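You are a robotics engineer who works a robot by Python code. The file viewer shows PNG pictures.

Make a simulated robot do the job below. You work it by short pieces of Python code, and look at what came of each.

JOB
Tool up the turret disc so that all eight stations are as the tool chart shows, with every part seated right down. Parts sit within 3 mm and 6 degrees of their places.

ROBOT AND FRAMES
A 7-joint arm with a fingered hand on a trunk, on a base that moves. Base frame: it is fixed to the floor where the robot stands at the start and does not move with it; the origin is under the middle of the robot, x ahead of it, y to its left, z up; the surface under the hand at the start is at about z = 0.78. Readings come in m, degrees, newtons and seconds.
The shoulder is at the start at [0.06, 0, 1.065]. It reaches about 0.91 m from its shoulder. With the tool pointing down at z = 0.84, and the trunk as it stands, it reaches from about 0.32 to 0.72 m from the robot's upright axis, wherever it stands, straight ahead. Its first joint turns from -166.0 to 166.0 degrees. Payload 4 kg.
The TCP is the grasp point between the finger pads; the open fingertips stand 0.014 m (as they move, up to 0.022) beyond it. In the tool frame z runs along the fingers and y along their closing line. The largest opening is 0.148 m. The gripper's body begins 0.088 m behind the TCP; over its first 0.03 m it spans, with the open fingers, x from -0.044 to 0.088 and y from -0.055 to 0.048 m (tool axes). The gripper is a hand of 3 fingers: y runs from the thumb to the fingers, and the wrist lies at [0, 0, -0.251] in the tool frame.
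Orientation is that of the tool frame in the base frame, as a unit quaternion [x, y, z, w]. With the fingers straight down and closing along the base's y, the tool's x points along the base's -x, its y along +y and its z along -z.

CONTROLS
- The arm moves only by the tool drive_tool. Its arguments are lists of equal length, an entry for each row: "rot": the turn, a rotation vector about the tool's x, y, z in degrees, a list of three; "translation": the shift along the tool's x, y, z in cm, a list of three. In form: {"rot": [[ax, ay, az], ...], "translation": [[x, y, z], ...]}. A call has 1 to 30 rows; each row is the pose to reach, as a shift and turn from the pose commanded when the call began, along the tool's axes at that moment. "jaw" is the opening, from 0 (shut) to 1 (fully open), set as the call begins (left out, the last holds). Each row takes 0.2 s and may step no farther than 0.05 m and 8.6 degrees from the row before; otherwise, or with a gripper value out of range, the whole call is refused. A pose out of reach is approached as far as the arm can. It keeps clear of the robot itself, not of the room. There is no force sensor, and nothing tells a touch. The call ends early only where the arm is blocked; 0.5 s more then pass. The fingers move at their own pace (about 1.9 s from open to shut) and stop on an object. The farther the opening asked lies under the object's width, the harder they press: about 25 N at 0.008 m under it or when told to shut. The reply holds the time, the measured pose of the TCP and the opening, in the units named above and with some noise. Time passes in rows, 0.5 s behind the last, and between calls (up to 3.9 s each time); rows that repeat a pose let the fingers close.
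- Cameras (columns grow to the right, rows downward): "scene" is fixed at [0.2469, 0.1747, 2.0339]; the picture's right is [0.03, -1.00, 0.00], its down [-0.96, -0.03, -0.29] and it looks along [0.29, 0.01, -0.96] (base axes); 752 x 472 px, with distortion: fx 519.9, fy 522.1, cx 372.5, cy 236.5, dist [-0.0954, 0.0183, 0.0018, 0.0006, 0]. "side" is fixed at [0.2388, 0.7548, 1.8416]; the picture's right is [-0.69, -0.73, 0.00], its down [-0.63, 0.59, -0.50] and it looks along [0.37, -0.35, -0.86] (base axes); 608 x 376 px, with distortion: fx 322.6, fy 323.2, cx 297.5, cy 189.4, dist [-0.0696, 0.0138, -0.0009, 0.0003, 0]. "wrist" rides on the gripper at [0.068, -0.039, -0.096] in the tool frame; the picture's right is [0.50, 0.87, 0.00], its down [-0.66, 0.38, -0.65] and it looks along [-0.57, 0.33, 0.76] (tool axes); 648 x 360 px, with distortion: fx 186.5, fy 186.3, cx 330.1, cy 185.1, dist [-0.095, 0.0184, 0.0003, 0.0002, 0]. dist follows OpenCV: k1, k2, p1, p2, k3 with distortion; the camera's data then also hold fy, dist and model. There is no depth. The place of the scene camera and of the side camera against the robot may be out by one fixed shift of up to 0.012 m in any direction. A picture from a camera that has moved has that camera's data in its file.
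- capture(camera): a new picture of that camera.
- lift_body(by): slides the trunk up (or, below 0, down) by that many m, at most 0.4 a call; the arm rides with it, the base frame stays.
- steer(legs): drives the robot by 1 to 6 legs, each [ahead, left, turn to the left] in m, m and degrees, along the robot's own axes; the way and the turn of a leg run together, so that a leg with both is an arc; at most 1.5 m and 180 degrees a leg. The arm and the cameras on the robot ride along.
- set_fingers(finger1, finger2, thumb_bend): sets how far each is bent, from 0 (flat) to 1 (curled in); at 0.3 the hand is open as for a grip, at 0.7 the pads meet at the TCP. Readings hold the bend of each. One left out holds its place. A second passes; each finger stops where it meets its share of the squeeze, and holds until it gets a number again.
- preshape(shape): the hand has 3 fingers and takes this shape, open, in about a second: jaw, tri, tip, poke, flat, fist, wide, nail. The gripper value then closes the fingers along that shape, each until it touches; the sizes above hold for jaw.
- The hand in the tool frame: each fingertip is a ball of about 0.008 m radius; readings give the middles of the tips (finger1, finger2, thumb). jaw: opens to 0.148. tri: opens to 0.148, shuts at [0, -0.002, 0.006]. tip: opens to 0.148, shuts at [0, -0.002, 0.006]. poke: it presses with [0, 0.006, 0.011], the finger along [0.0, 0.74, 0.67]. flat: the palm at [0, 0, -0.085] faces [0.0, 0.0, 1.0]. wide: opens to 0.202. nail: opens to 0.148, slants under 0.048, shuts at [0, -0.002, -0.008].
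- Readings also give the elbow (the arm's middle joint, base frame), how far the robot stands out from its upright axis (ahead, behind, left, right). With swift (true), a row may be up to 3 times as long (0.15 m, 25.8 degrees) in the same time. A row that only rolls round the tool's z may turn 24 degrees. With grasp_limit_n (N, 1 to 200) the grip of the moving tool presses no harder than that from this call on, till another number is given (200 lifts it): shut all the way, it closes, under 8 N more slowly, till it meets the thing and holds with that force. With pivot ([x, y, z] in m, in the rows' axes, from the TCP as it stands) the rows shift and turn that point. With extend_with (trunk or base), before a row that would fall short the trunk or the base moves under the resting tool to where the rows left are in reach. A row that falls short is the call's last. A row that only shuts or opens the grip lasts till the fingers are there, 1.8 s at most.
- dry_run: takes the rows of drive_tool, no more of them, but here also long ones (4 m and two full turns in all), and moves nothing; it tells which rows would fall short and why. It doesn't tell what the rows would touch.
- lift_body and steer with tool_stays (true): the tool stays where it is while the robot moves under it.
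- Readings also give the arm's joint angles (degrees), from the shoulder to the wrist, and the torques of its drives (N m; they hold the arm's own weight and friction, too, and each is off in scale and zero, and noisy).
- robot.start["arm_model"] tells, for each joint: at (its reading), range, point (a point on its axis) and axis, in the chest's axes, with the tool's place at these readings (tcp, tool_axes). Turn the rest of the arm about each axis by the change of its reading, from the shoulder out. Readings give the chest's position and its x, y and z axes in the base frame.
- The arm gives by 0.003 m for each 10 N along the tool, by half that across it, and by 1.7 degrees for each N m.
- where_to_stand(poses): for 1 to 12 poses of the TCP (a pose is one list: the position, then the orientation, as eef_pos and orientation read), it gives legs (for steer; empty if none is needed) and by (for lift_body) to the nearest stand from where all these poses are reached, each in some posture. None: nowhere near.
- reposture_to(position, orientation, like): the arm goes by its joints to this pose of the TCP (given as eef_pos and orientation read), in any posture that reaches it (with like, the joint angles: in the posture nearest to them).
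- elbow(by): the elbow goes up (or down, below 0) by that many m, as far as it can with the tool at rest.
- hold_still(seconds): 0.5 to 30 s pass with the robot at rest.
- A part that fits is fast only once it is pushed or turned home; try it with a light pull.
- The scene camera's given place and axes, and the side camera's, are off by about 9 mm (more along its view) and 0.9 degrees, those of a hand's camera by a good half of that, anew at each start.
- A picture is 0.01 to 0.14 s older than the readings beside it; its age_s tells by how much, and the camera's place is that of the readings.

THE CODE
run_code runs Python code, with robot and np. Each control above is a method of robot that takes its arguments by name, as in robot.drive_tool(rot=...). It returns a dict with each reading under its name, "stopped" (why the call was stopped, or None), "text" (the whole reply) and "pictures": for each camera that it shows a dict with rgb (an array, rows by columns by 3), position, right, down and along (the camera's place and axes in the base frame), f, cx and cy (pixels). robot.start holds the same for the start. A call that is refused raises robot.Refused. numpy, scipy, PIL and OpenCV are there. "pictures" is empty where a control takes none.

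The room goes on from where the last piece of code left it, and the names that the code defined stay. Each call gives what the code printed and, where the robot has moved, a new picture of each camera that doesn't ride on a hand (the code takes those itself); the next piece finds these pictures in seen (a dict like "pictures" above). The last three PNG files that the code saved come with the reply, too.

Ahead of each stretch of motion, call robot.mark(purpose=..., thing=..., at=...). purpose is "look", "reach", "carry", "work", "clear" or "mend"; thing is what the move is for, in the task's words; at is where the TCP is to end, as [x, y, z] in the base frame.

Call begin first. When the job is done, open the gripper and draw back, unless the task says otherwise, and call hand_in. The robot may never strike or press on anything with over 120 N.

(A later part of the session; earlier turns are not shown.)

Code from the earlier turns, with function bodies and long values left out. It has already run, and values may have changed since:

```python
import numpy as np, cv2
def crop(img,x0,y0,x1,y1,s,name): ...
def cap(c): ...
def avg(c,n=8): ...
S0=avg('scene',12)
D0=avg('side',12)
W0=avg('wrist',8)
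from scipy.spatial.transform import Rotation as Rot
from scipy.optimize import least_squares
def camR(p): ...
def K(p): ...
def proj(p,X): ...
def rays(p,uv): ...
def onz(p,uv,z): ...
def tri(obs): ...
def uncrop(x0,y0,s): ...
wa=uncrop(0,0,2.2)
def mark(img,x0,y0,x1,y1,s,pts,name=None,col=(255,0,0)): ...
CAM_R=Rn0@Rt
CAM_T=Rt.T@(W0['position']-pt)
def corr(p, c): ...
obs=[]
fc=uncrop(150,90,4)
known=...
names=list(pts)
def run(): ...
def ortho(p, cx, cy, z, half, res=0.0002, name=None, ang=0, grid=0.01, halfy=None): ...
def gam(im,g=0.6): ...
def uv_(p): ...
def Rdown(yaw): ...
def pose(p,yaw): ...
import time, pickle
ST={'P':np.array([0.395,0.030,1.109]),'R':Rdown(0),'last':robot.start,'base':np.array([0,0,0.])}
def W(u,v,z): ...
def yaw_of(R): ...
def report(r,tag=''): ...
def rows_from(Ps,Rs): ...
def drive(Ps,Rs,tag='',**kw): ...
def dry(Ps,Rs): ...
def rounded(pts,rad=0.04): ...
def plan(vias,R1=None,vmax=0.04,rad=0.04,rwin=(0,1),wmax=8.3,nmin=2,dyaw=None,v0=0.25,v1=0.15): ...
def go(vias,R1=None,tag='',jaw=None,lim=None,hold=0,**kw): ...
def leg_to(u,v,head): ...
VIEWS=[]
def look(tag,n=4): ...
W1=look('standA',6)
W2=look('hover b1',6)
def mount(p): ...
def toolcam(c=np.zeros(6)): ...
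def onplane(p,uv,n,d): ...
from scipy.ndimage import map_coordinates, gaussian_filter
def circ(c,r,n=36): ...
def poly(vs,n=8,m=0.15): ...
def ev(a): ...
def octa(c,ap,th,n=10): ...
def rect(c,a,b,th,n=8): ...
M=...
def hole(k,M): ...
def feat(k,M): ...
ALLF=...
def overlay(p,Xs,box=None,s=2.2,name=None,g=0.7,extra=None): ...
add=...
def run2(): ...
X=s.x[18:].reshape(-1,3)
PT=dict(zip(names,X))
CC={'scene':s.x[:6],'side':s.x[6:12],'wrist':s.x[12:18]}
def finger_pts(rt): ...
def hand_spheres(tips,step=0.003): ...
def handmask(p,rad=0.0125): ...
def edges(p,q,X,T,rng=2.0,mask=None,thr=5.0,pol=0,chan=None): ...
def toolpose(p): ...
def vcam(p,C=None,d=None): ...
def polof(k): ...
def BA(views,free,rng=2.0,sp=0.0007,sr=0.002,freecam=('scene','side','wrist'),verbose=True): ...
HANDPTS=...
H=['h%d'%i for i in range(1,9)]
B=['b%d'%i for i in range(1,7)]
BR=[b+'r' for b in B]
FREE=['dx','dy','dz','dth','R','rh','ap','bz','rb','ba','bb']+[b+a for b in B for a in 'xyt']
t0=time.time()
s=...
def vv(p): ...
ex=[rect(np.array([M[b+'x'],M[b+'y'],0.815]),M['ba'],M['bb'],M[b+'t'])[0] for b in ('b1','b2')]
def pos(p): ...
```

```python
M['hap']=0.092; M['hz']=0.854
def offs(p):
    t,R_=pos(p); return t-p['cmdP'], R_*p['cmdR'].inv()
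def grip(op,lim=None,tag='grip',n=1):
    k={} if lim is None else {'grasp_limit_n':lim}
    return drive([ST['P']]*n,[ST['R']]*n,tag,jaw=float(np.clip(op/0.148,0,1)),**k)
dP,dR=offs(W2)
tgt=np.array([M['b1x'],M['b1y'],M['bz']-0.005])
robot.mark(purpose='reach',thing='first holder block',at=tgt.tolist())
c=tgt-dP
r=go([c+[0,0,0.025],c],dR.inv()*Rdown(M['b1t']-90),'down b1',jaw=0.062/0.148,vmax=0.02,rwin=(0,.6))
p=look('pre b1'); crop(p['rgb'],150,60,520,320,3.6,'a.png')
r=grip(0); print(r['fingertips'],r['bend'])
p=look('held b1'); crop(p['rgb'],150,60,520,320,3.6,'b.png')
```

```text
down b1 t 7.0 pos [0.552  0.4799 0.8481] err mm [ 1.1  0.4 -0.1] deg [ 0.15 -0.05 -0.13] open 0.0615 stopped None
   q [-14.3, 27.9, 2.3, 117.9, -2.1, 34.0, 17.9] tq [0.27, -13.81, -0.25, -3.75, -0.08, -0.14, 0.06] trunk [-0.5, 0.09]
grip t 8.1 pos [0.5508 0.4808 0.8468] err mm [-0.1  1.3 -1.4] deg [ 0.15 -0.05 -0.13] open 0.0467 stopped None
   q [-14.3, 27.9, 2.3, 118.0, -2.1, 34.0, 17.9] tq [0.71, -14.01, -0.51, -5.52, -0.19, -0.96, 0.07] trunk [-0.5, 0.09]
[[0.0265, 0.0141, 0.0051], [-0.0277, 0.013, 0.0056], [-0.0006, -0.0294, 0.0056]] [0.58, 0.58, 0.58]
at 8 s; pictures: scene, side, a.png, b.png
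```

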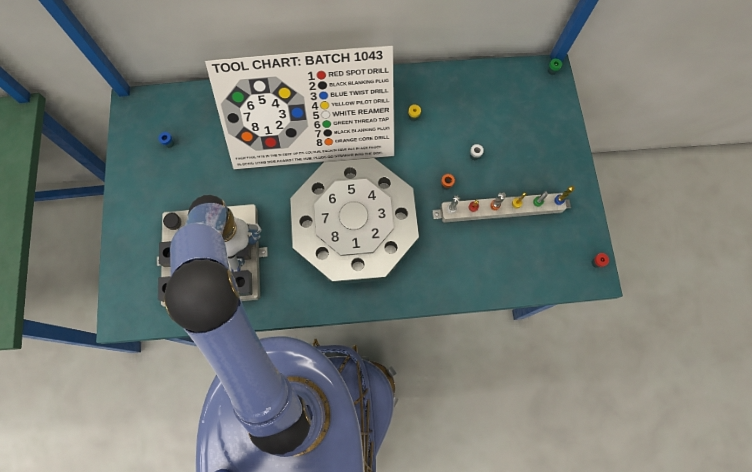

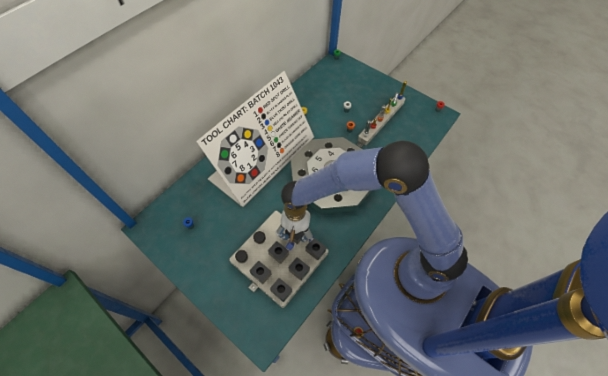

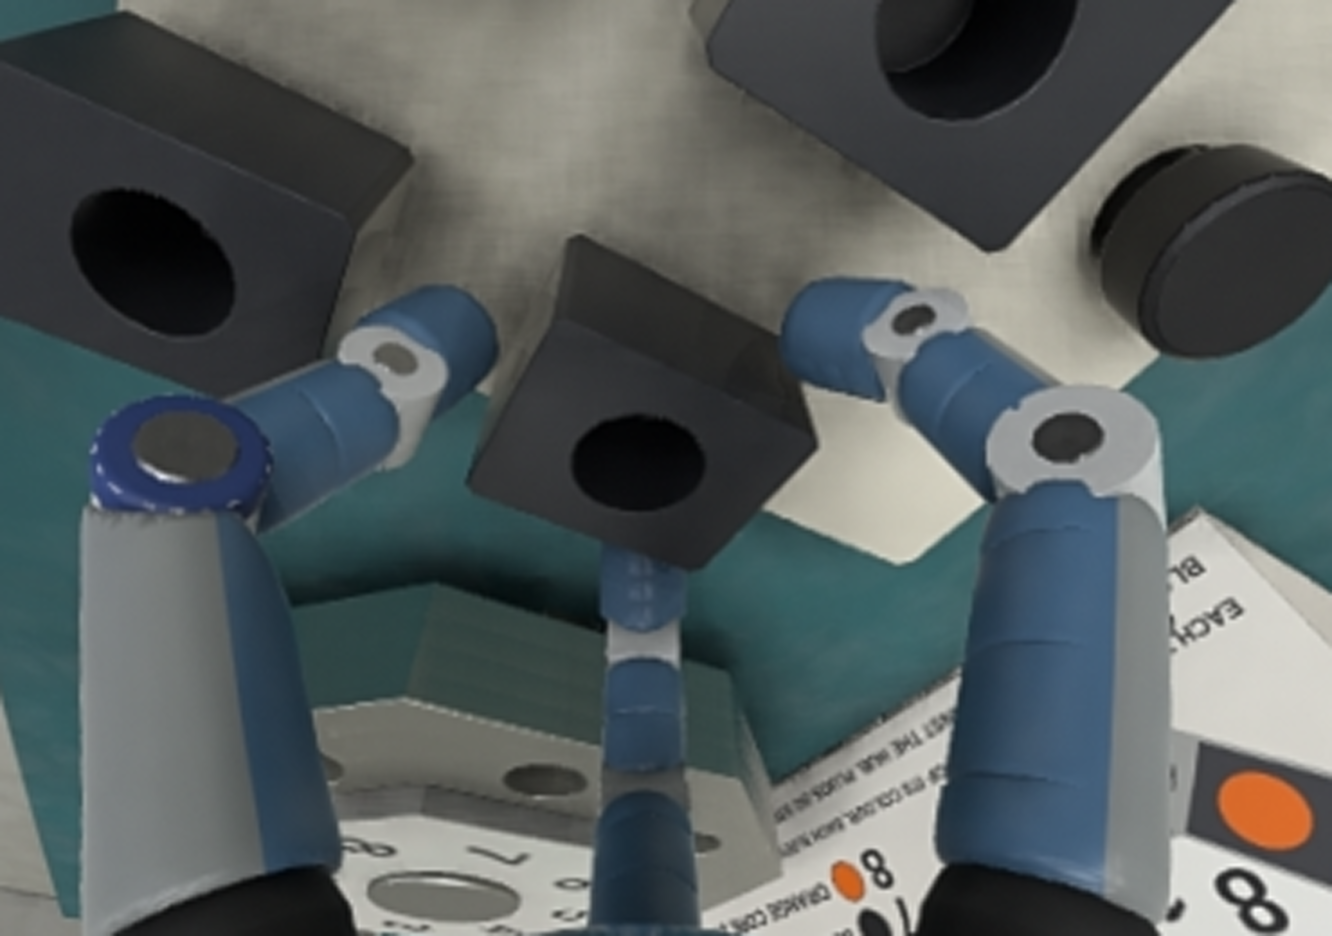

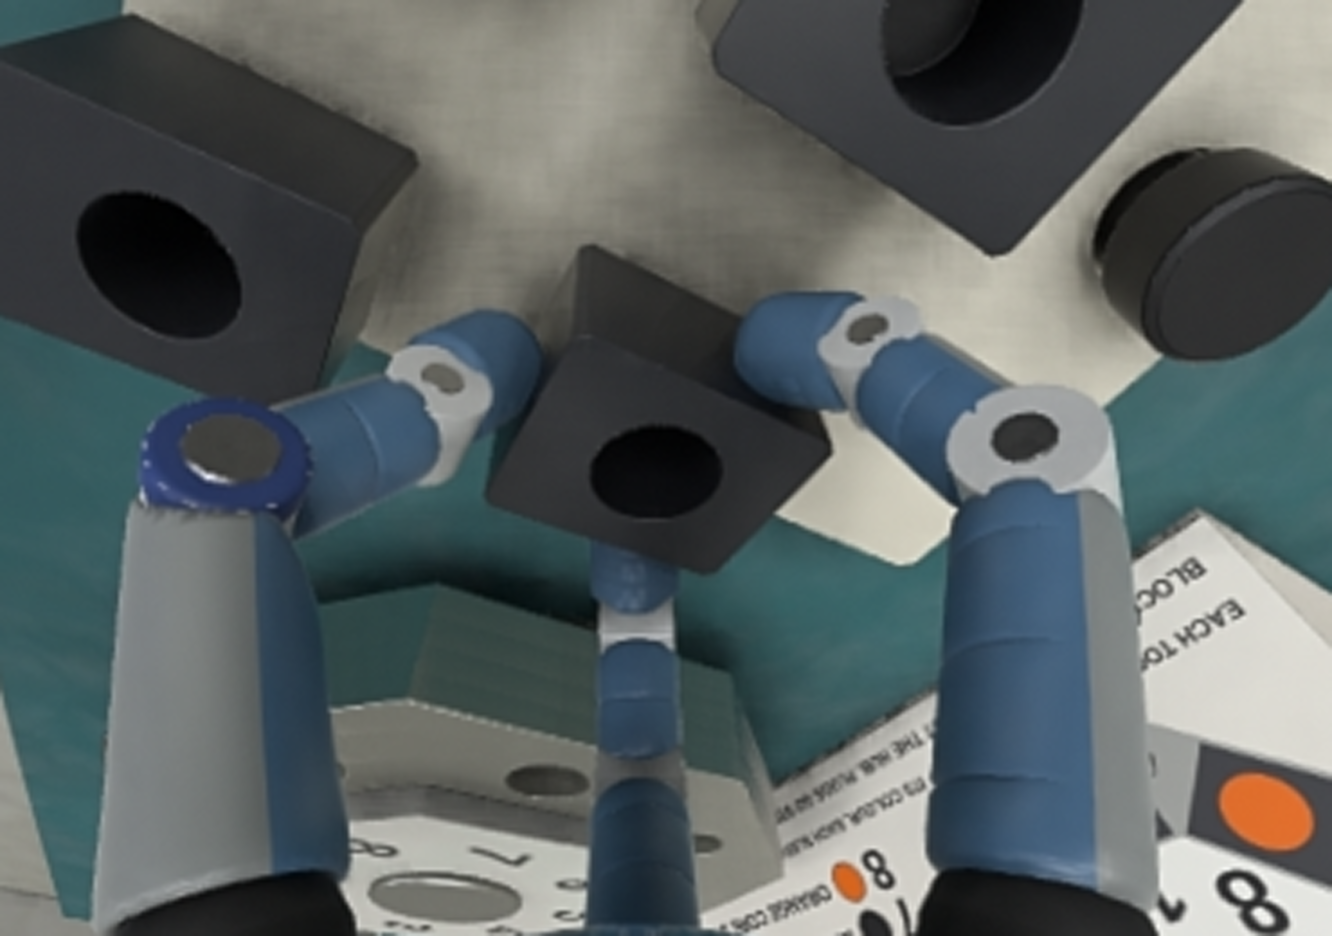

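```python
h6=hole(6,M)
robot.mark(purpose='carry',thing='holder block for station 6',at=[h6[0],h6[1],0.873])
r=go([ST['P']+[-0.0005,0,0.088]],tag='lift b1',vmax=0.025); print(r['fingertips'],r['bend'])
p=look('lift b1'); crop(p['rgb'],150,60,520,320,3.6,'a.png')
d=avg('side',6); crop(gam(d['rgb']),260,180,340,260,12,'b.png')
```

```text
lift b1 t 9.7 pos [0.5498 0.4809 0.9363] err mm [-0.6  1.4  0.1] deg [ 0.15 -0.05 -0.13] open 0.0439 stopped None
   q [-13.9, 17.3, 2.8, 114.5, -1.2, 48.0, 17.2] tq [0.29, -13.88, -0.19, -6.89, -0.1, -0.04, 0.05] trunk [-0.5, 0.09]
[[0.027, 0.0117, 0.0048], [-0.0263, 0.0126, 0.0051], [0.0001, -0.0236, 0.0047]] [0.58, 0.59, 0.6]
at 10 s; pictures: scene, side, a.png, b.png
```

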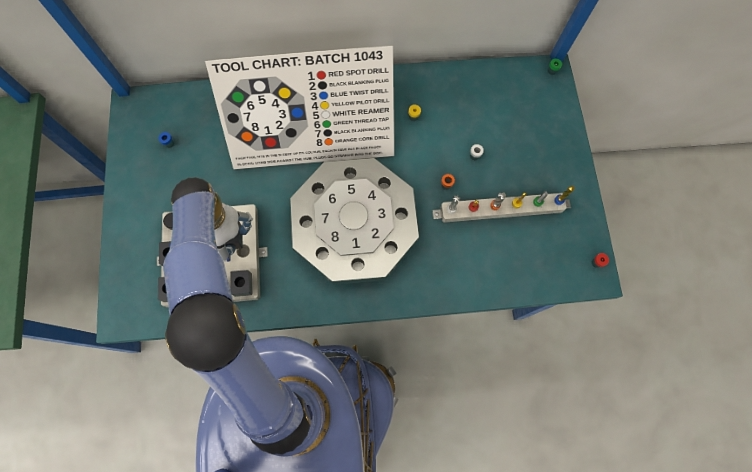

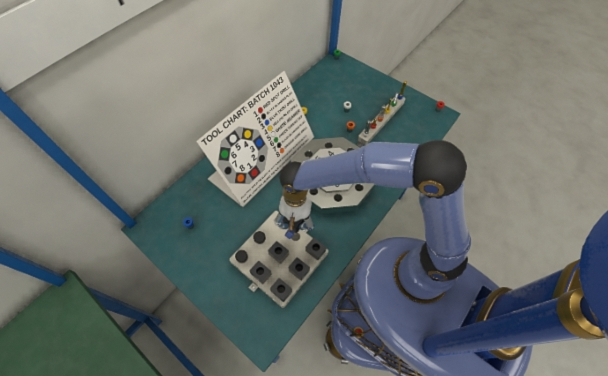

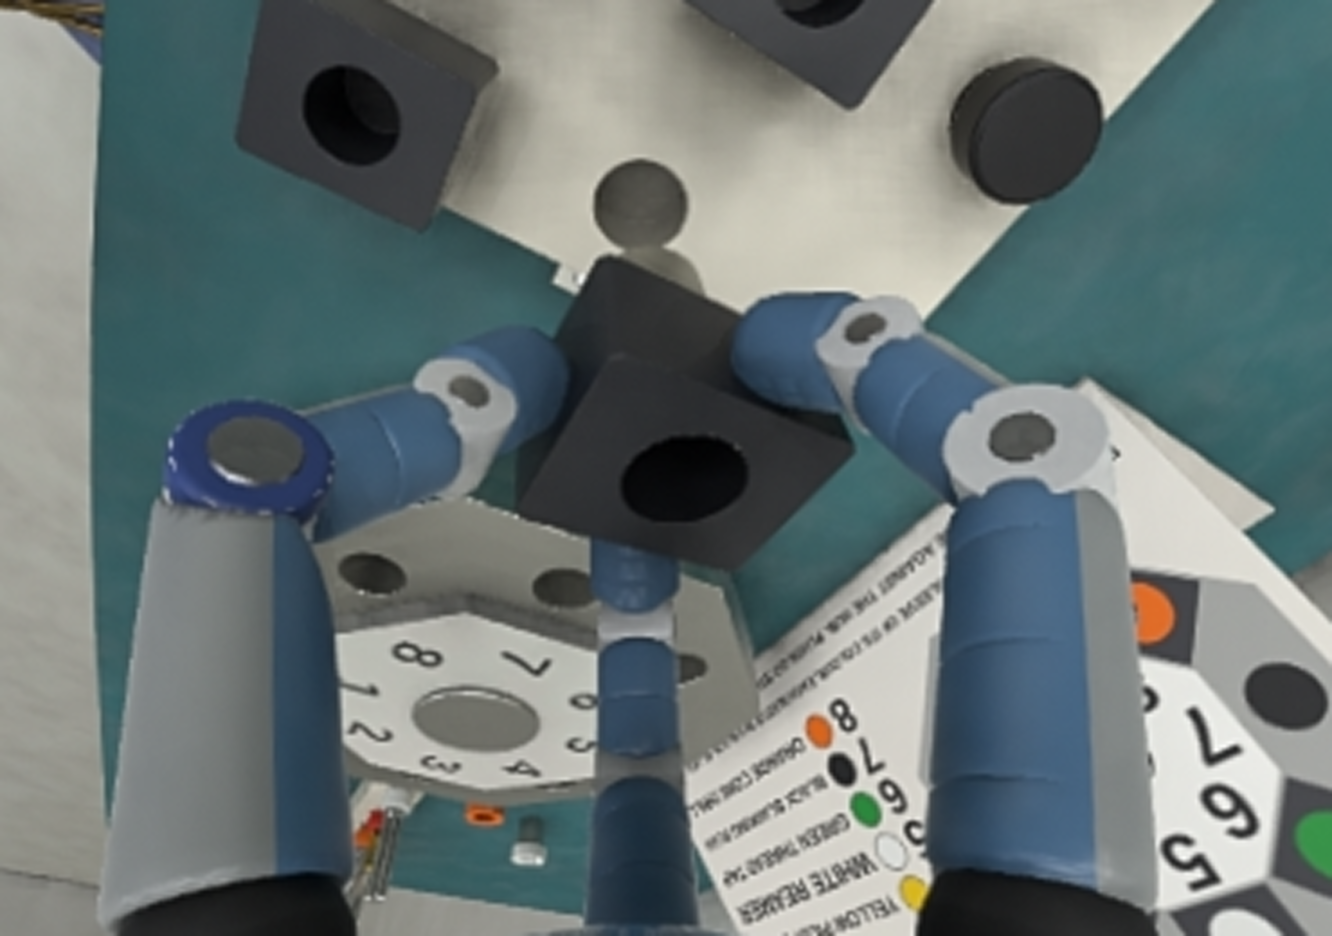

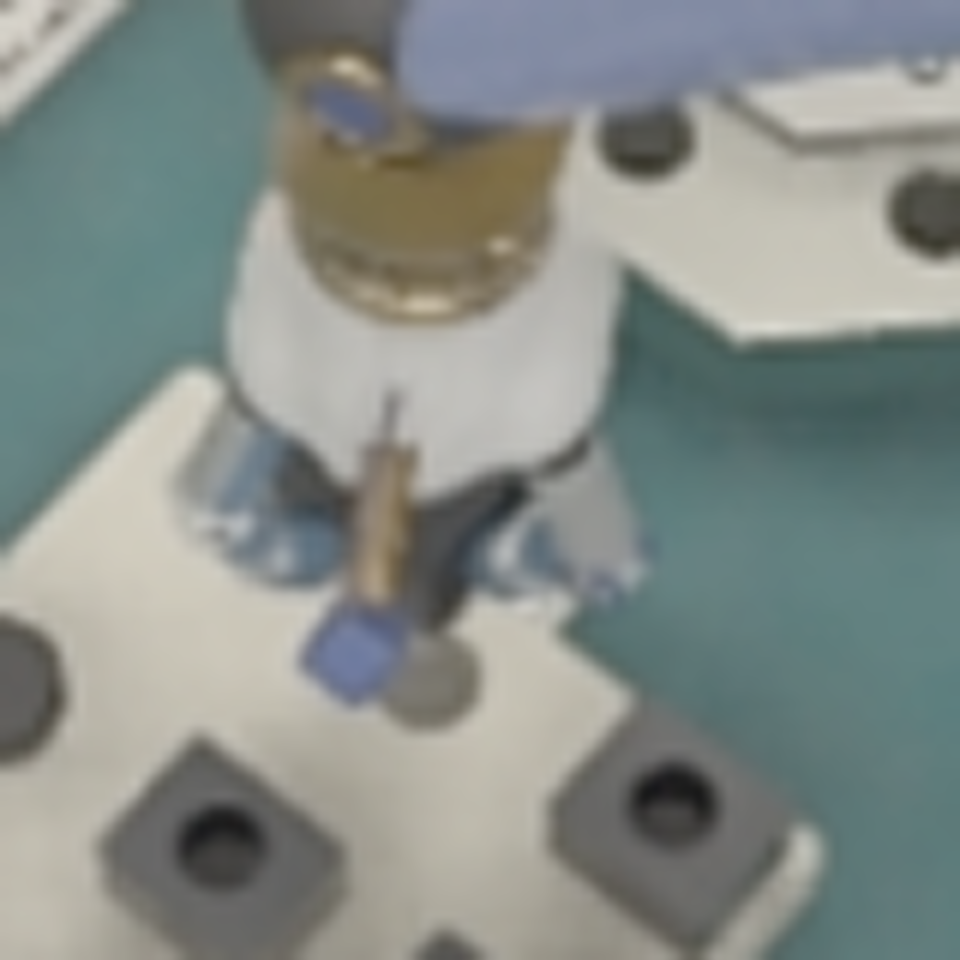

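```python
pl=VIEWS[-1]; ph=VIEWS[-2]; pp=VIEWS[-3]
for p in (pl,ph,pp): p['feats']=['h7','h8','oct','b2','b2r','b3','b3r']
pp['feats']+=['b1','b1r']; pl['feats']=['h8','b2','b2r','b3r','b3']
for rng in (2,1.2): s=BA([S0,D0,W0,W1,W2,pp,ph,pl],FREE,rng)
print({k:round(float(M[k]),4) for k in FREE})
for p in VIEWS:
    t,R_=pos(p); print(p['tag'],'vis-cmd',(t-p['cmdP'])*1000,np.degrees((R_*p['cmdR'].inv()).as_rotvec()),'read-cmd',(np.array(p['r']['eef_pos'])-p['cmdP'])*1000)
p=look('lift b1 again',10); p['d']=pl['d']
crop(gam(p['rgb'],0.5),270,115,410,235,10,'a.png')
crop(gam(ph['rgb'],0.5),270,115,410,235,10,'b.png')
```

```text
scene 725 med px 0.10 d  
side 580 med px 0.15 d  
start 216 med px 0.14 d [0.18 0.11 0.02] [ 0.04 -0.02 -0.03]
standA 584 med px 0.13 d [-0.41 -0.16  0.37] [ 0.06  0.07 -0.13]
hover b1 285 med px 0.15 d [-0.45 -0.15  0.09] [-0.03  0.07  0.02]
pre b1 161 med px 0.15 d [-1.1   0.39 -0.6 ] [ 0.04  0.05 -0.03]
held b1 102 med px 0.16 d [ 0.91 -0.26  0.4 ] [-0.06 -0.04  0.12]
lift b1 126 med px 0.11 d [ 0.84  0.11 -0.24] [ 0.01 -0.02  0.03]
mount [ 0.0747 -0.0413 -0.0977] [ 0.069  -0.1746 -0.7204]
scene 731 med px 0.11 d  
side 579 med px 0.16 d  
start 214 med px 0.13 d [0.17 0.13 0.03] [ 0.05 -0.03 -0.03]
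standA 582 med px 0.14 d [-0.45 -0.16  0.4 ] [ 0.06  0.1  -0.12]
hover b1 289 med px 0.13 d [-0.49 -0.19  0.07] [-0.02  0.07  0.02]
pre b1 228 med px 0.13 d [-1.22  0.42 -0.61] [ 0.    0.04 -0.01]
held b1 163 med px 0.14 d [ 1.1  -0.28  0.47] [-0.05 -0.02  0.09]
lift b1 141 med px 0.13 d [ 0.87  0.13 -0.31] [ 0.01 -0.01  0.03]
mount [ 0.0747 -0.0412 -0.0976] [ 0.097  -0.1618 -0.6839]
{'dx': 0.6342, 'dy': 0.2124, 'dz': 0.8426, 'dth': 7.0233, 'R': 0.1149, 'rh': 0.0151, 'ap': 0.1501, 'bz': 0.8518, 'rb': 0.0123, 'ba': 0.0269, 'bb': 0.0219, 'b1x': 0.5509, 'b1y': 0.4794, 'b1t': 6.9503, 'b2x': 0.4667, 'b2y': 0.469, 'b2t': 7.0512, 'b3x': 0.5405, 'b3y': 0.5637, 'b3t': 7.1252, 'b4x': 0.4562, 'b4y': 0.5533, 'b4t': 7.0726, 'b5x': 0.5302, 'b5y': 0.6482, 'b5t': 7.1833, 'b6x': 0.4458, 'b6y': 0.6379, 'b6t': 7.5818}
start vis-cmd [ 0.365   0.2252 -0.5729] [ 0.0475  0.0874 -0.1459] read-cmd [ 0.2  0.1 -0.6]
standA vis-cmd [ 0.2129  0.4226 -0.0526] [ 0.0481  0.0797 -0.156 ] read-cmd [-1.   0.5 -0.2]
hover b1 vis-cmd [-0.0204 -0.3774 -1.7692] [ 0.04    0.2081 -0.0894] read-cmd [-1.0527  0.6089 -2.1   ]
pre b1 vis-cmd [ 0.9704 -0.975  -1.1444] [ 0.0201  0.0083 -0.1758] read-cmd [ 1.1377  0.4374 -0.0921]
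held b1 vis-cmd [-0.0639 -1.0434 -1.2151] [ 0.0377  0.0404 -0.1636] read-cmd [-0.0623  1.3374 -1.3921]
lift b1 vis-cmd [ 0.0582 -0.4789 -0.2617] [ 0.0818 -0.1002 -0.138 ] read-cmd [-0.5623  1.4374  0.1079]
at 10 s; pictures: a.png, b.png
```

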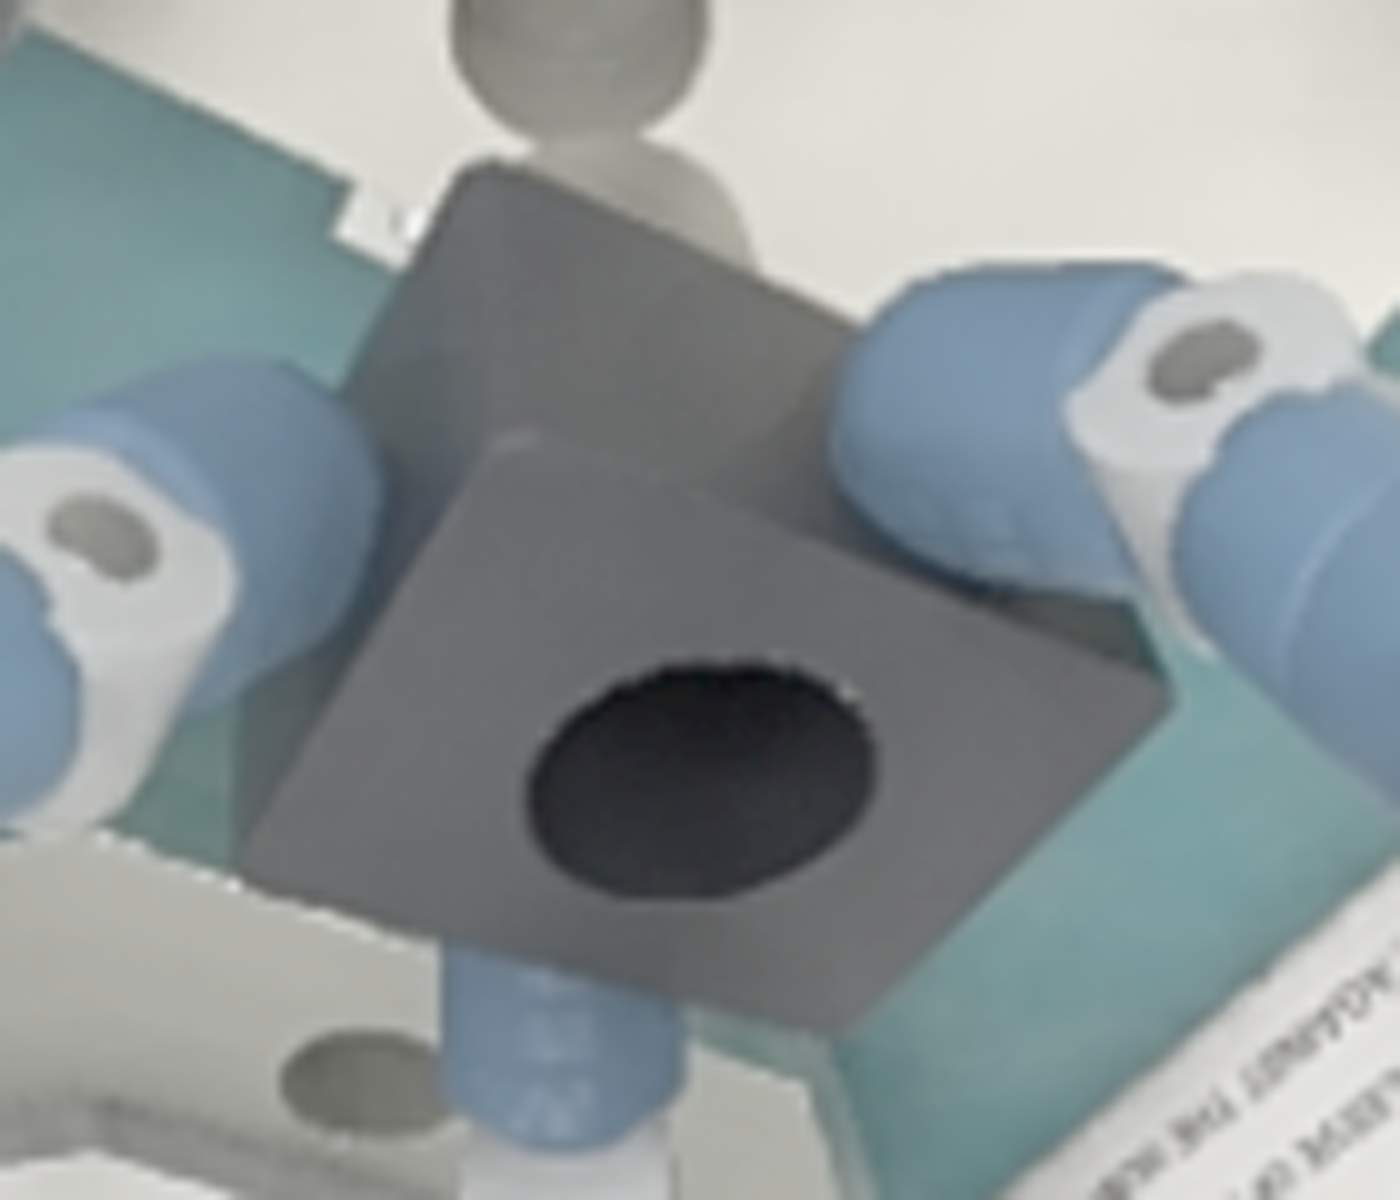

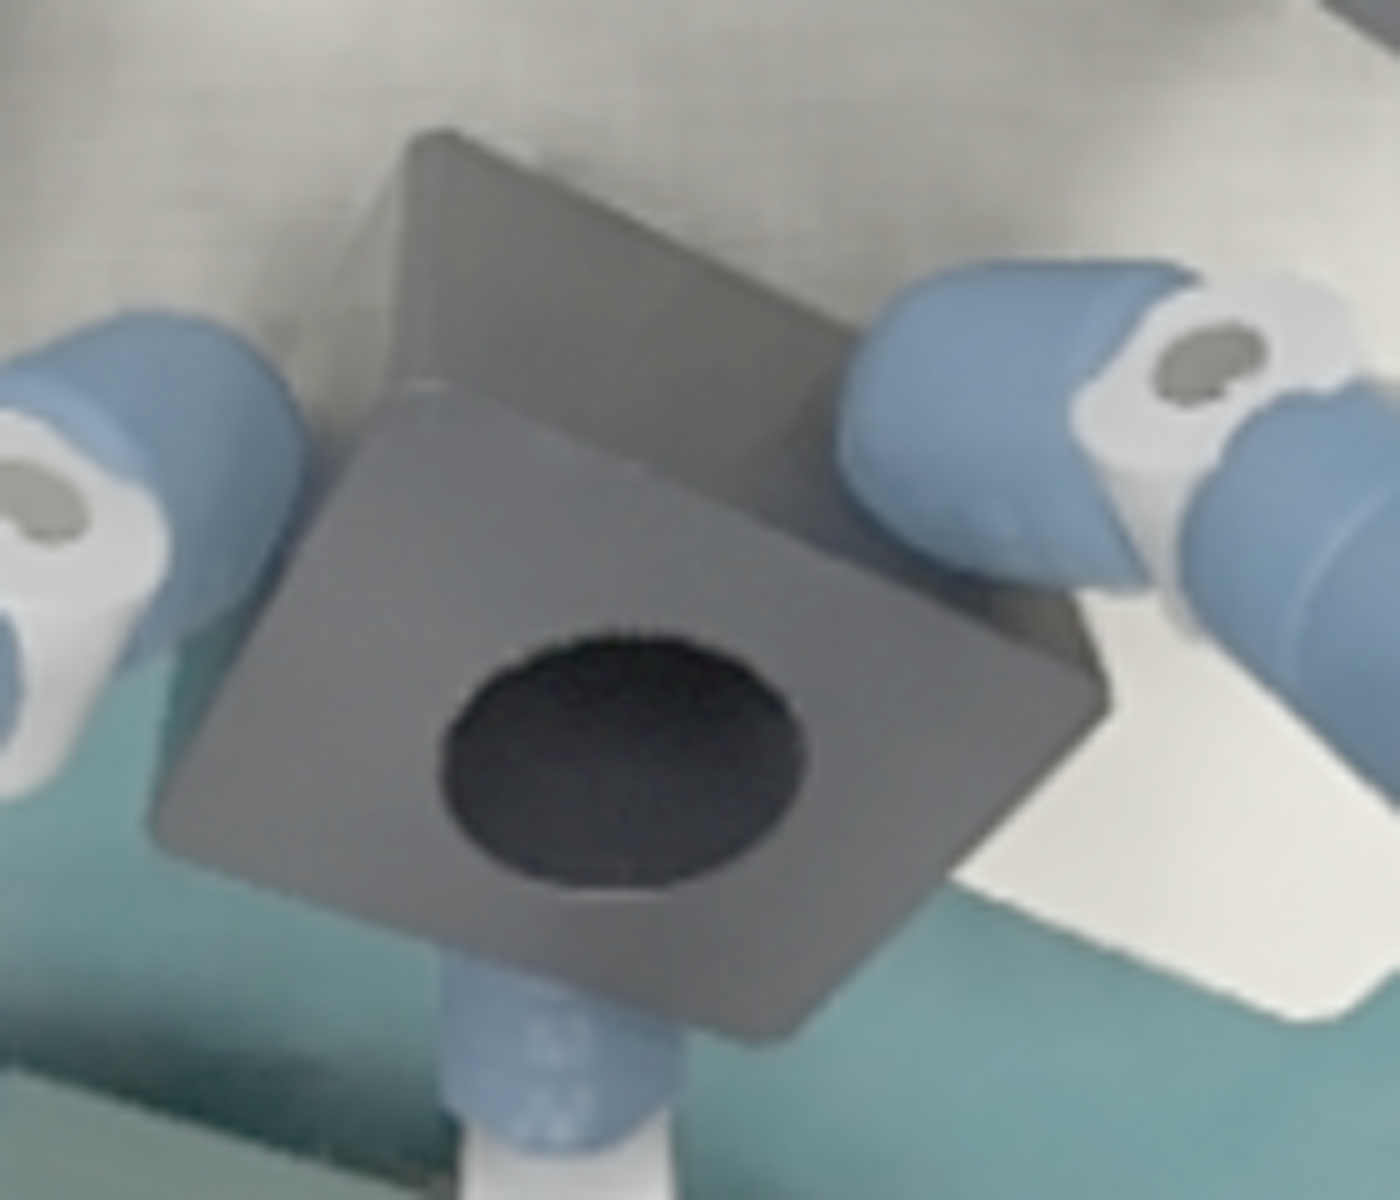

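```python
BH=0.036
# part frame: z up, origin at the middle of the top face; x along the long side.  nominal in tool: x->+y, y->+x, z->-z
RP0=Rot.from_matrix(np.array([[0,1,0],[1,0,0],[0,0,-1.]]).T)
def partpose(x): return np.array(x[:3]),Rot.from_rotvec(x[3:6])*RP0
def line(a,b,n=12,m=.12):
    a=np.array(a,float);b=np.array(b,float);t=np.linspace(m,1-m,n)[:,None]; return a+(b-a)*t,np.tile((b-a)/np.linalg.norm(b-a),(n,1))
def block_feats():
    a,b=0.0269,0.0219
    return {'bore':(*circ([0,0,0],0.0123,48),1),
      'far_long':(*line([-a,-b,0],[a,-b,0],14),0),'far_short':(*line([a,-b,0],[a,b,0],14),0),
      'near_short':(*line([-a,b,0],[-a,-b,0],10),0),'near_long':(*line([a,b,0],[-a,b,0],12),0),
      'bot_long':(*line([a,b,-BH],[-a,b,-BH],20),0),'bot_short':(*line([-a,b,-BH],[-a,-b,-BH],14),0)}
def pcam(x,tc=None):
    tc=tc or toolcam(CC['wrist']); t,R_=partpose(x); q=dict(tc); q['position']=R_.inv().apply(tc['position']-t)
    q['right'],q['down'],q['along']=camR(tc)@R_.as_matrix(); return q
def fit_part(p,x,feats,rngs=(3,2,1.2),prior=None,mask=None,thr=3.5,show=None,box=(270,115,410,235),s=9):
    tc=toolcam(CC['wrist']); x=np.array(x,float); x0=x.copy()
    for rng in rngs:
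        q=pcam(x,tc); F=feats(q) if callable(feats) else feats; E=[]
        for k,f in F.items():
            X,T,pol=f[:3]
            I,Q,N=edges(p,q,X,T,rng,mask,thr=thr,pol=pol if np.ndim(pol)==0 else 0,chan=pol if np.ndim(pol) else None)
            if len(I): E.append((X[I],Q,N))
        X,Q,N=[np.vstack([e[i] for e in E]) for i in range(3)]
        def res(y):
            r=((proj(pcam(y,tc),X)-Q)*N).sum(1)/0.3; res.r=r*.3; r=np.sign(r)*np.sqrt(np.log1p(r**2))*0.7
            return np.r_[r,(y-x0)/(prior if prior is not None else [.01]*3+[.2]*3)]
        s_=least_squares(res,x,x_scale=[.001]*3+[.02]*3); x=s_.x; res(x)
    sd=np.sqrt(np.diag(np.linalg.inv(s_.jac.T@s_.jac)))
    print(' in hand mm',np.round(x[:3]*1000,2),'deg',np.round(np.degrees(x[3:]),2),'n',len(X),'med %.2f'%np.median(abs(res.r)),'sd',np.round(sd[:3]*1000,2),np.round(np.degrees(sd[3:]),2))
    if show:
        q=pcam(x,tc); q['rgb']=p['rgb']; overlay(q,[f[0] for f in F.values()],box=box,s=s,name=show,g=0.5,extra=Q)
    return x
u_=uncrop(270,115,10); a,b=0.0269,0.0219
Xc=np.array([[-a,b,0],[a,b,0],[a,-b,0],[-a,-b,0],[-a,b,-BH],[0,0,0]])
def pnp(Xc,uv,x0):
    s=least_squares(lambda x:(proj(pcam(x),Xc)-uv).ravel(),x0); print(s.x[:3]*1000,np.degrees(s.x[3:]),np.round(s.fun,1)); return s.x
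x=pnp(Xc,np.array([u_(*c) for c in [(515,420),(1185,695),(835,1042),(232,880),(480,148),(702,780)]]),np.zeros(6))
pl2=VIEWS[-1]
xb=fit_part(pl2,x,block_feats(),(2,1.2,1),mask=handmask(pl2,0.009),show='a.png')
x=pnp(Xc,np.array([u_(*c) for c in [(415,365),(1125,700),(775,1060),(138,838),(422,115),(622,760)]]),np.zeros(6))
xh=fit_part(ph,x,block_feats(),(2,1.2,1),mask=handmask(ph,0.009))
q=pcam(xb); q['rgb']=pl2['rgb']
overlay(q,[circ([0,0,-BH-L],0.014,60)[0] for L in (0.02,0.025,0.03)],box=(300,115,370,165),s=16,name='b.png',g=1);
```

```text
[-0.8951 11.0791 -0.8687] [ 6.0252 -0.9512 -0.0676] [-0.  -0.  -0.4 -0.2  0.2  0.2  0.1 -0.3 -0.  -0.3  0.2  0.6]
 in hand mm [ 0.01 10.15 -2.51] deg [ 5.94 -1.06 -0.44] n 95 med 0.14 sd [0.16 0.1  0.22] [0.2  0.27 0.38]
[-0.4574  4.0183 -3.1768] [ 1.837  -1.3078  0.392 ] [-0.2 -0.2 -0.2 -0.7 -0.3 -0.2  0.1  0.3  0.7 -0.2  0.   0.9]
 in hand mm [ 0.13  3.62 -4.18] deg [ 2.22 -1.3   0.23] n 95 med 0.12 sd [0.15 0.11 0.21] [0.25 0.2  0.38]
at 10 s; pictures: a.png, b.png
```

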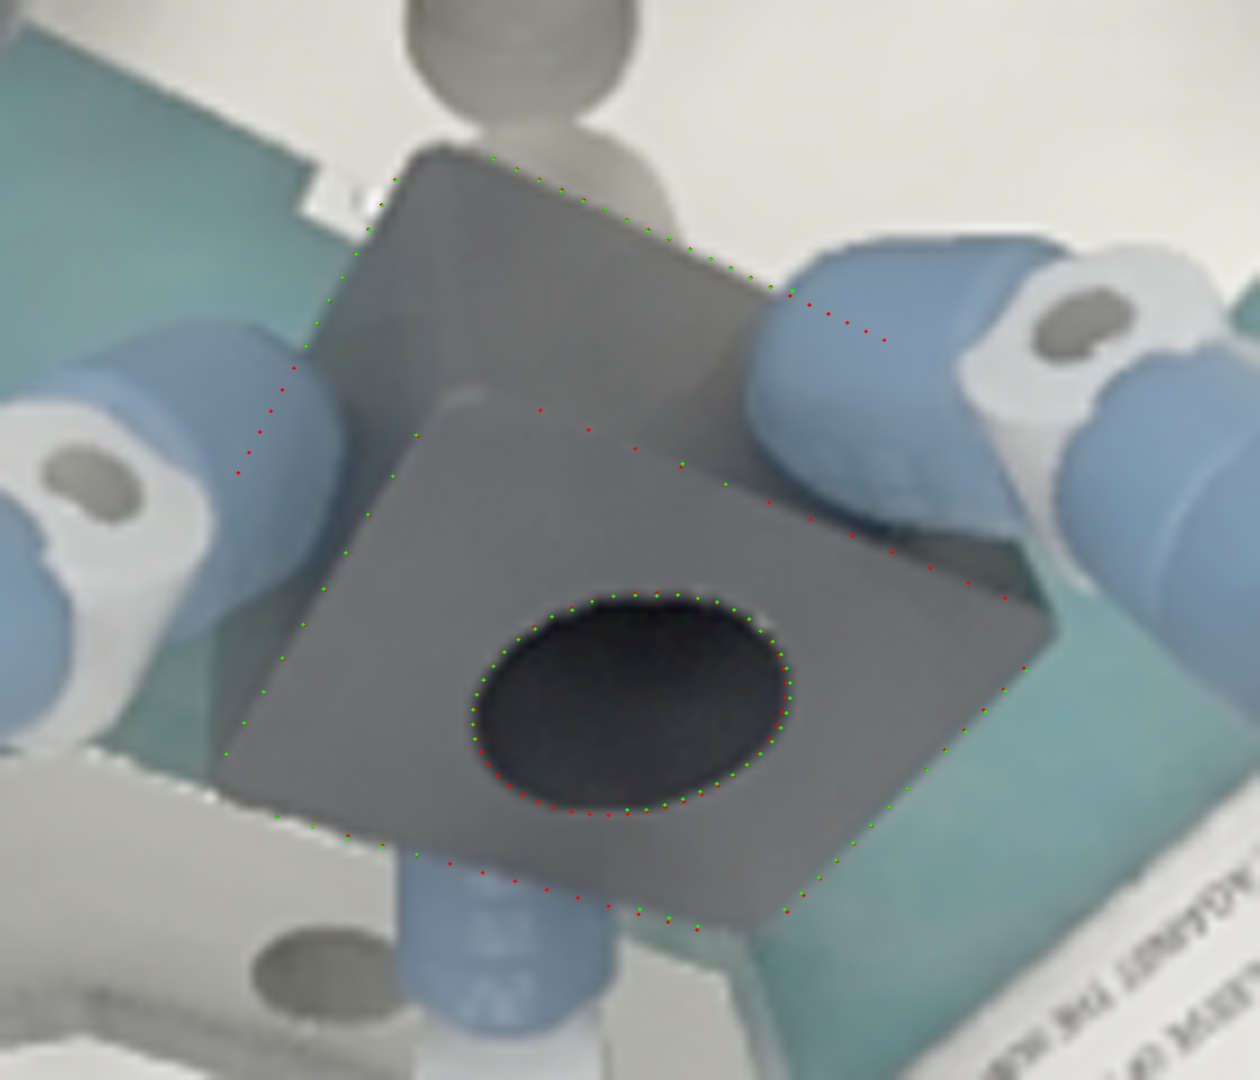

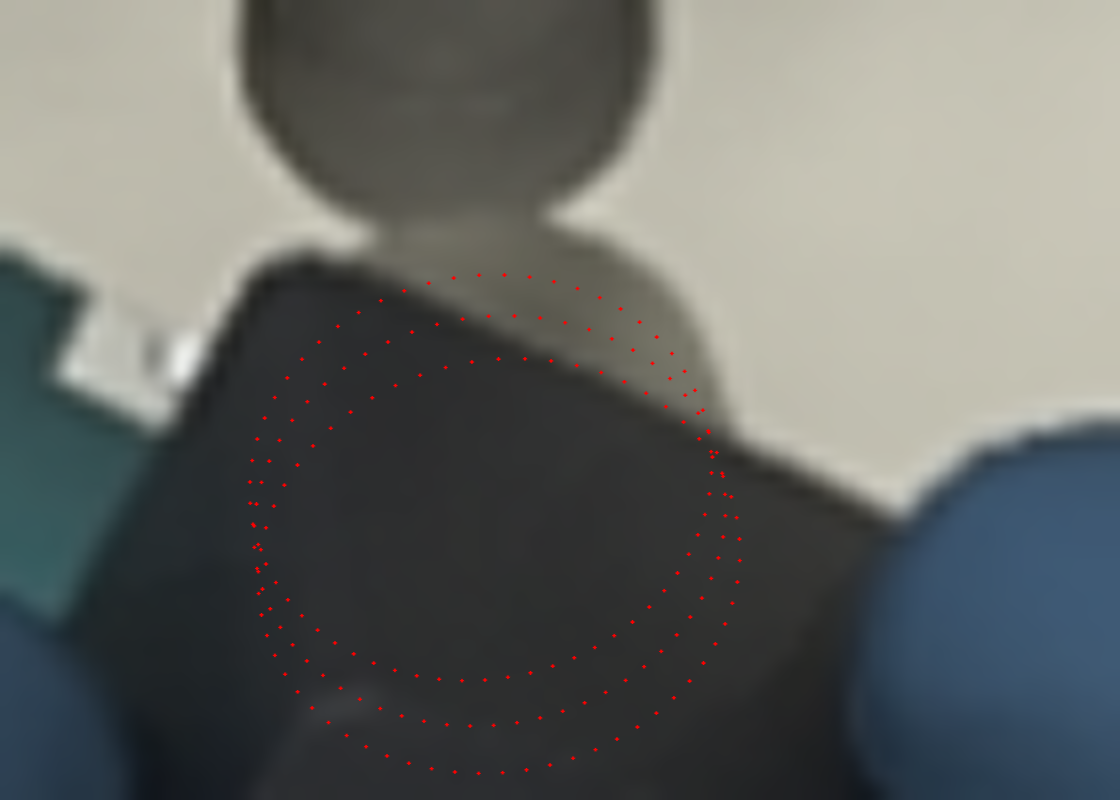

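```python
def rebase(p):
    if 'given' in p: return
    old=pos(p) if 'd' in p else None
    p['given']={k:p[k] for k in ('position','right','down','along')}
    Rm=p['cmdR'].as_matrix(); p['position']=p['cmdP']+Rm@CAM_T; p['right'],p['down'],p['along']=CAM_R@Rm.T
    if old is not None: p['d']=np.r_[old[0]-p['cmdP'],(old[1]*p['cmdR'].inv()).as_rotvec()]
for p in VIEWS: rebase(p)
DLAST=[VIEWS[-1]['d'].copy()]
def look(tag,n=6):
    p=avg('wrist',n); p['cam']='wrist'; p['tag']=tag; p['cmdP']=ST['P'].copy(); p['cmdR']=ST['R']
    p['r']={k:v for k,v in ST['last'].items() if k!='pictures'}; rebase(p); p['d']=DLAST[0].copy()
    VIEWS.append(p); return p
SHL,SHR=0.034,0.0143
def block_hull(L=True):
    a,b=0.0275,0.0225; P_=[[sa*a,sb*b,z] for sa in(-1,1) for sb in(-1,1) for z in(0,-BH)]
    return [np.array(P_)]+([np.vstack([circ([0,0,z],0.015,16)[0] for z in(-BH,-BH-SHL)])] if L else [])
def hullmask(q,hulls,shape=(360,648),grow=2):
    m=np.zeros(shape,np.uint8)
    for X in hulls:
        cc=(X-q['position'])@camR(q).T; ok=(cc[:,2]>0.005)&(np.hypot(cc[:,0],cc[:,1])<2.7*cc[:,2])
        if ok.sum()<3: continue
        cv2.fillConvexPoly(m,cv2.convexHull(np.round(proj(q,X[ok])).astype(np.int32)),1)
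    return cv2.dilate(m,np.ones((2*grow+1,2*grow+1),np.uint8)) if grow else m
OCC={}   # name -> list of world hulls of things that stand on the disc
def locate(p,feats,held=None,rngs=(2.5,1.5,1.0),sp=0.0015,sr=0.003,show=None,box=None,s=2.2):
    mk=handmask(p)
    if held is not None: mk=mk|held
    p['xmask']=mk; d=p['d'].copy(); d0=DLAST[0]
    for rng in rngs:
        q=vcam(p,d=d); E=[]; OM={k:hullmask(q,h,grow=1) for k,h in OCC.items()}
        for k in feats:
            X,T=feat(k,M); m=mk.copy()
            for o,mm in OM.items():
                if o not in OWN.get(k,()): m|=mm
            I,Q,N=edges(p,q,X,T,rng,m,pol=polof(k))
            if len(I)>2: E.append((X[I],Q,N))
        X,Q,N=[np.vstack([e[i] for e in E]) for i in range(3)]
        def res(y):
            r=((proj(vcam(p,d=y),X)-Q)*N).sum(1)/0.3; res.r=r*.3; r=np.sign(r)*np.sqrt(np.log1p(r**2))*0.7
            return np.r_[r,(y-d0)[:3]/sp,(y-d0)[3:]/sr]
        s_=least_squares(res,d,x_scale=[.001]*3+[.005]*3); d=s_.x; res(d)
    sd=np.sqrt(np.diag(np.linalg.inv(s_.jac.T@s_.jac)))
    p['d']=d; p['feats']=list(feats); DLAST[0]=d.copy()
    print(' hand off mm',np.round(d[:3]*1000,2),'deg',np.round(np.degrees(d[3:]),2),'n',len(X),'med %.2f'%np.median(abs(res.r)),'sd',np.round(sd[:3]*1000,2),np.round(np.degrees(sd[3:]),2))
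    if show: overlay(vv(p),[feat(k,M)[0] for k in feats],box=box,s=s,name=show,extra=Q)
    return d
OWN={}
def cmd_for(tw,Rw,x,d=None):
    """commanded tool pose that puts the part (in-hand pose x) at world pose tw,Rw"""
    d=DLAST[0] if d is None else d
    t,R_=partpose(x); Rt_=Rw*R_.inv(); Pt=np.array(tw)-Rt_.apply(t)
    return Pt-d[:3],Rot.from_rotvec(d[3:]).inv()*Rt_
def part_world(p,x):
    P_,Rt_=pos(p); t,R_=partpose(x); return P_+Rt_.apply(t),Rt_*R_
def Rz(a): return Rot.from_euler('z',a,degrees=True)
print(Rdown(-82.9)*RP0, (Rdown(-82.9)*RP0).as_euler('xyz',degrees=True))
PSI={6:-135,8:-45,4:-45,5:-180,1:0,3:-90}
def block_goal(k,up=0): return hole(k,M)+[0,0,BH+up],Rz(M['dth']+PSI[k]+90)
Pc,Rc=cmd_for(*block_goal(6,SHL+0.009),xb); print(Pc,ST['P'])
r=go([[Pc[0],Pc[1],ST['P'][2]+0.002],Pc],Rc,'over 6',vmax=0.03,rwin=(0,.85),rad=0.04); print(r['fingertips'])
p=look('over 6',8)
xb2=fit_part(p,xb,block_feats(),(3,1.5,1),mask=handmask(p,0.009),show='a.png')
locate(p,H+['oct'],held=hullmask(pcam(xb2),block_hull()),show='b.png')
tw,Rw=part_world(p,xb2); print('shank tip - hole',(tw+Rw.apply([0,0,-BH-SHL])-h6)*1000,(Rw*block_goal(6)[1].inv()).as_rotvec(degrees=True))
```

```text
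Rotation.from_matrix(array([[ 0.9923, -0.1236, -0.    ],
                            [ 0.1236,  0.9923,  0.    ],
                            [ 0.    , -0.    ,  1.    ]])) [0.  0.  7.1]
[0.6972 0.3096 0.9183] [0.5504 0.4795 0.9362]
over 6 t 12.4 pos [0.6988 0.3113 0.9185] err mm [1.6 1.7 0.2] deg [0.18 0.34 0.02] open 0.0434 stopped None
   q [-1.1, 32.9, -10.9, 93.6, 4.3, 49.0, 34.8] tq [0.14, -19.86, -1.64, -7.1, -0.25, -0.48, 0.05] trunk [-0.5, 0.09]
[[0.0264, 0.0138, 0.0048], [-0.0264, 0.0138, 0.0057], [0.0001, -0.0236, 0.0047]]
 in hand mm [ 0.09 10.57 -2.22] deg [ 5.52 -1.08 -0.84] n 91 med 0.17 sd [0.17 0.12 0.24] [0.22 0.27 0.42]
 hand off mm [ 0.4  -0.79 -0.02] deg [ 0.23  0.07 -0.21] n 163 med 0.25 sd [0.21 0.14 0.29] [0.08 0.08 0.06]
shank tip - hole [ 0.2598 -0.5174  9.5617] [-0.1365 -0.1382  0.3196]
at 12 s; pictures: scene, side, a.png, b.png
```

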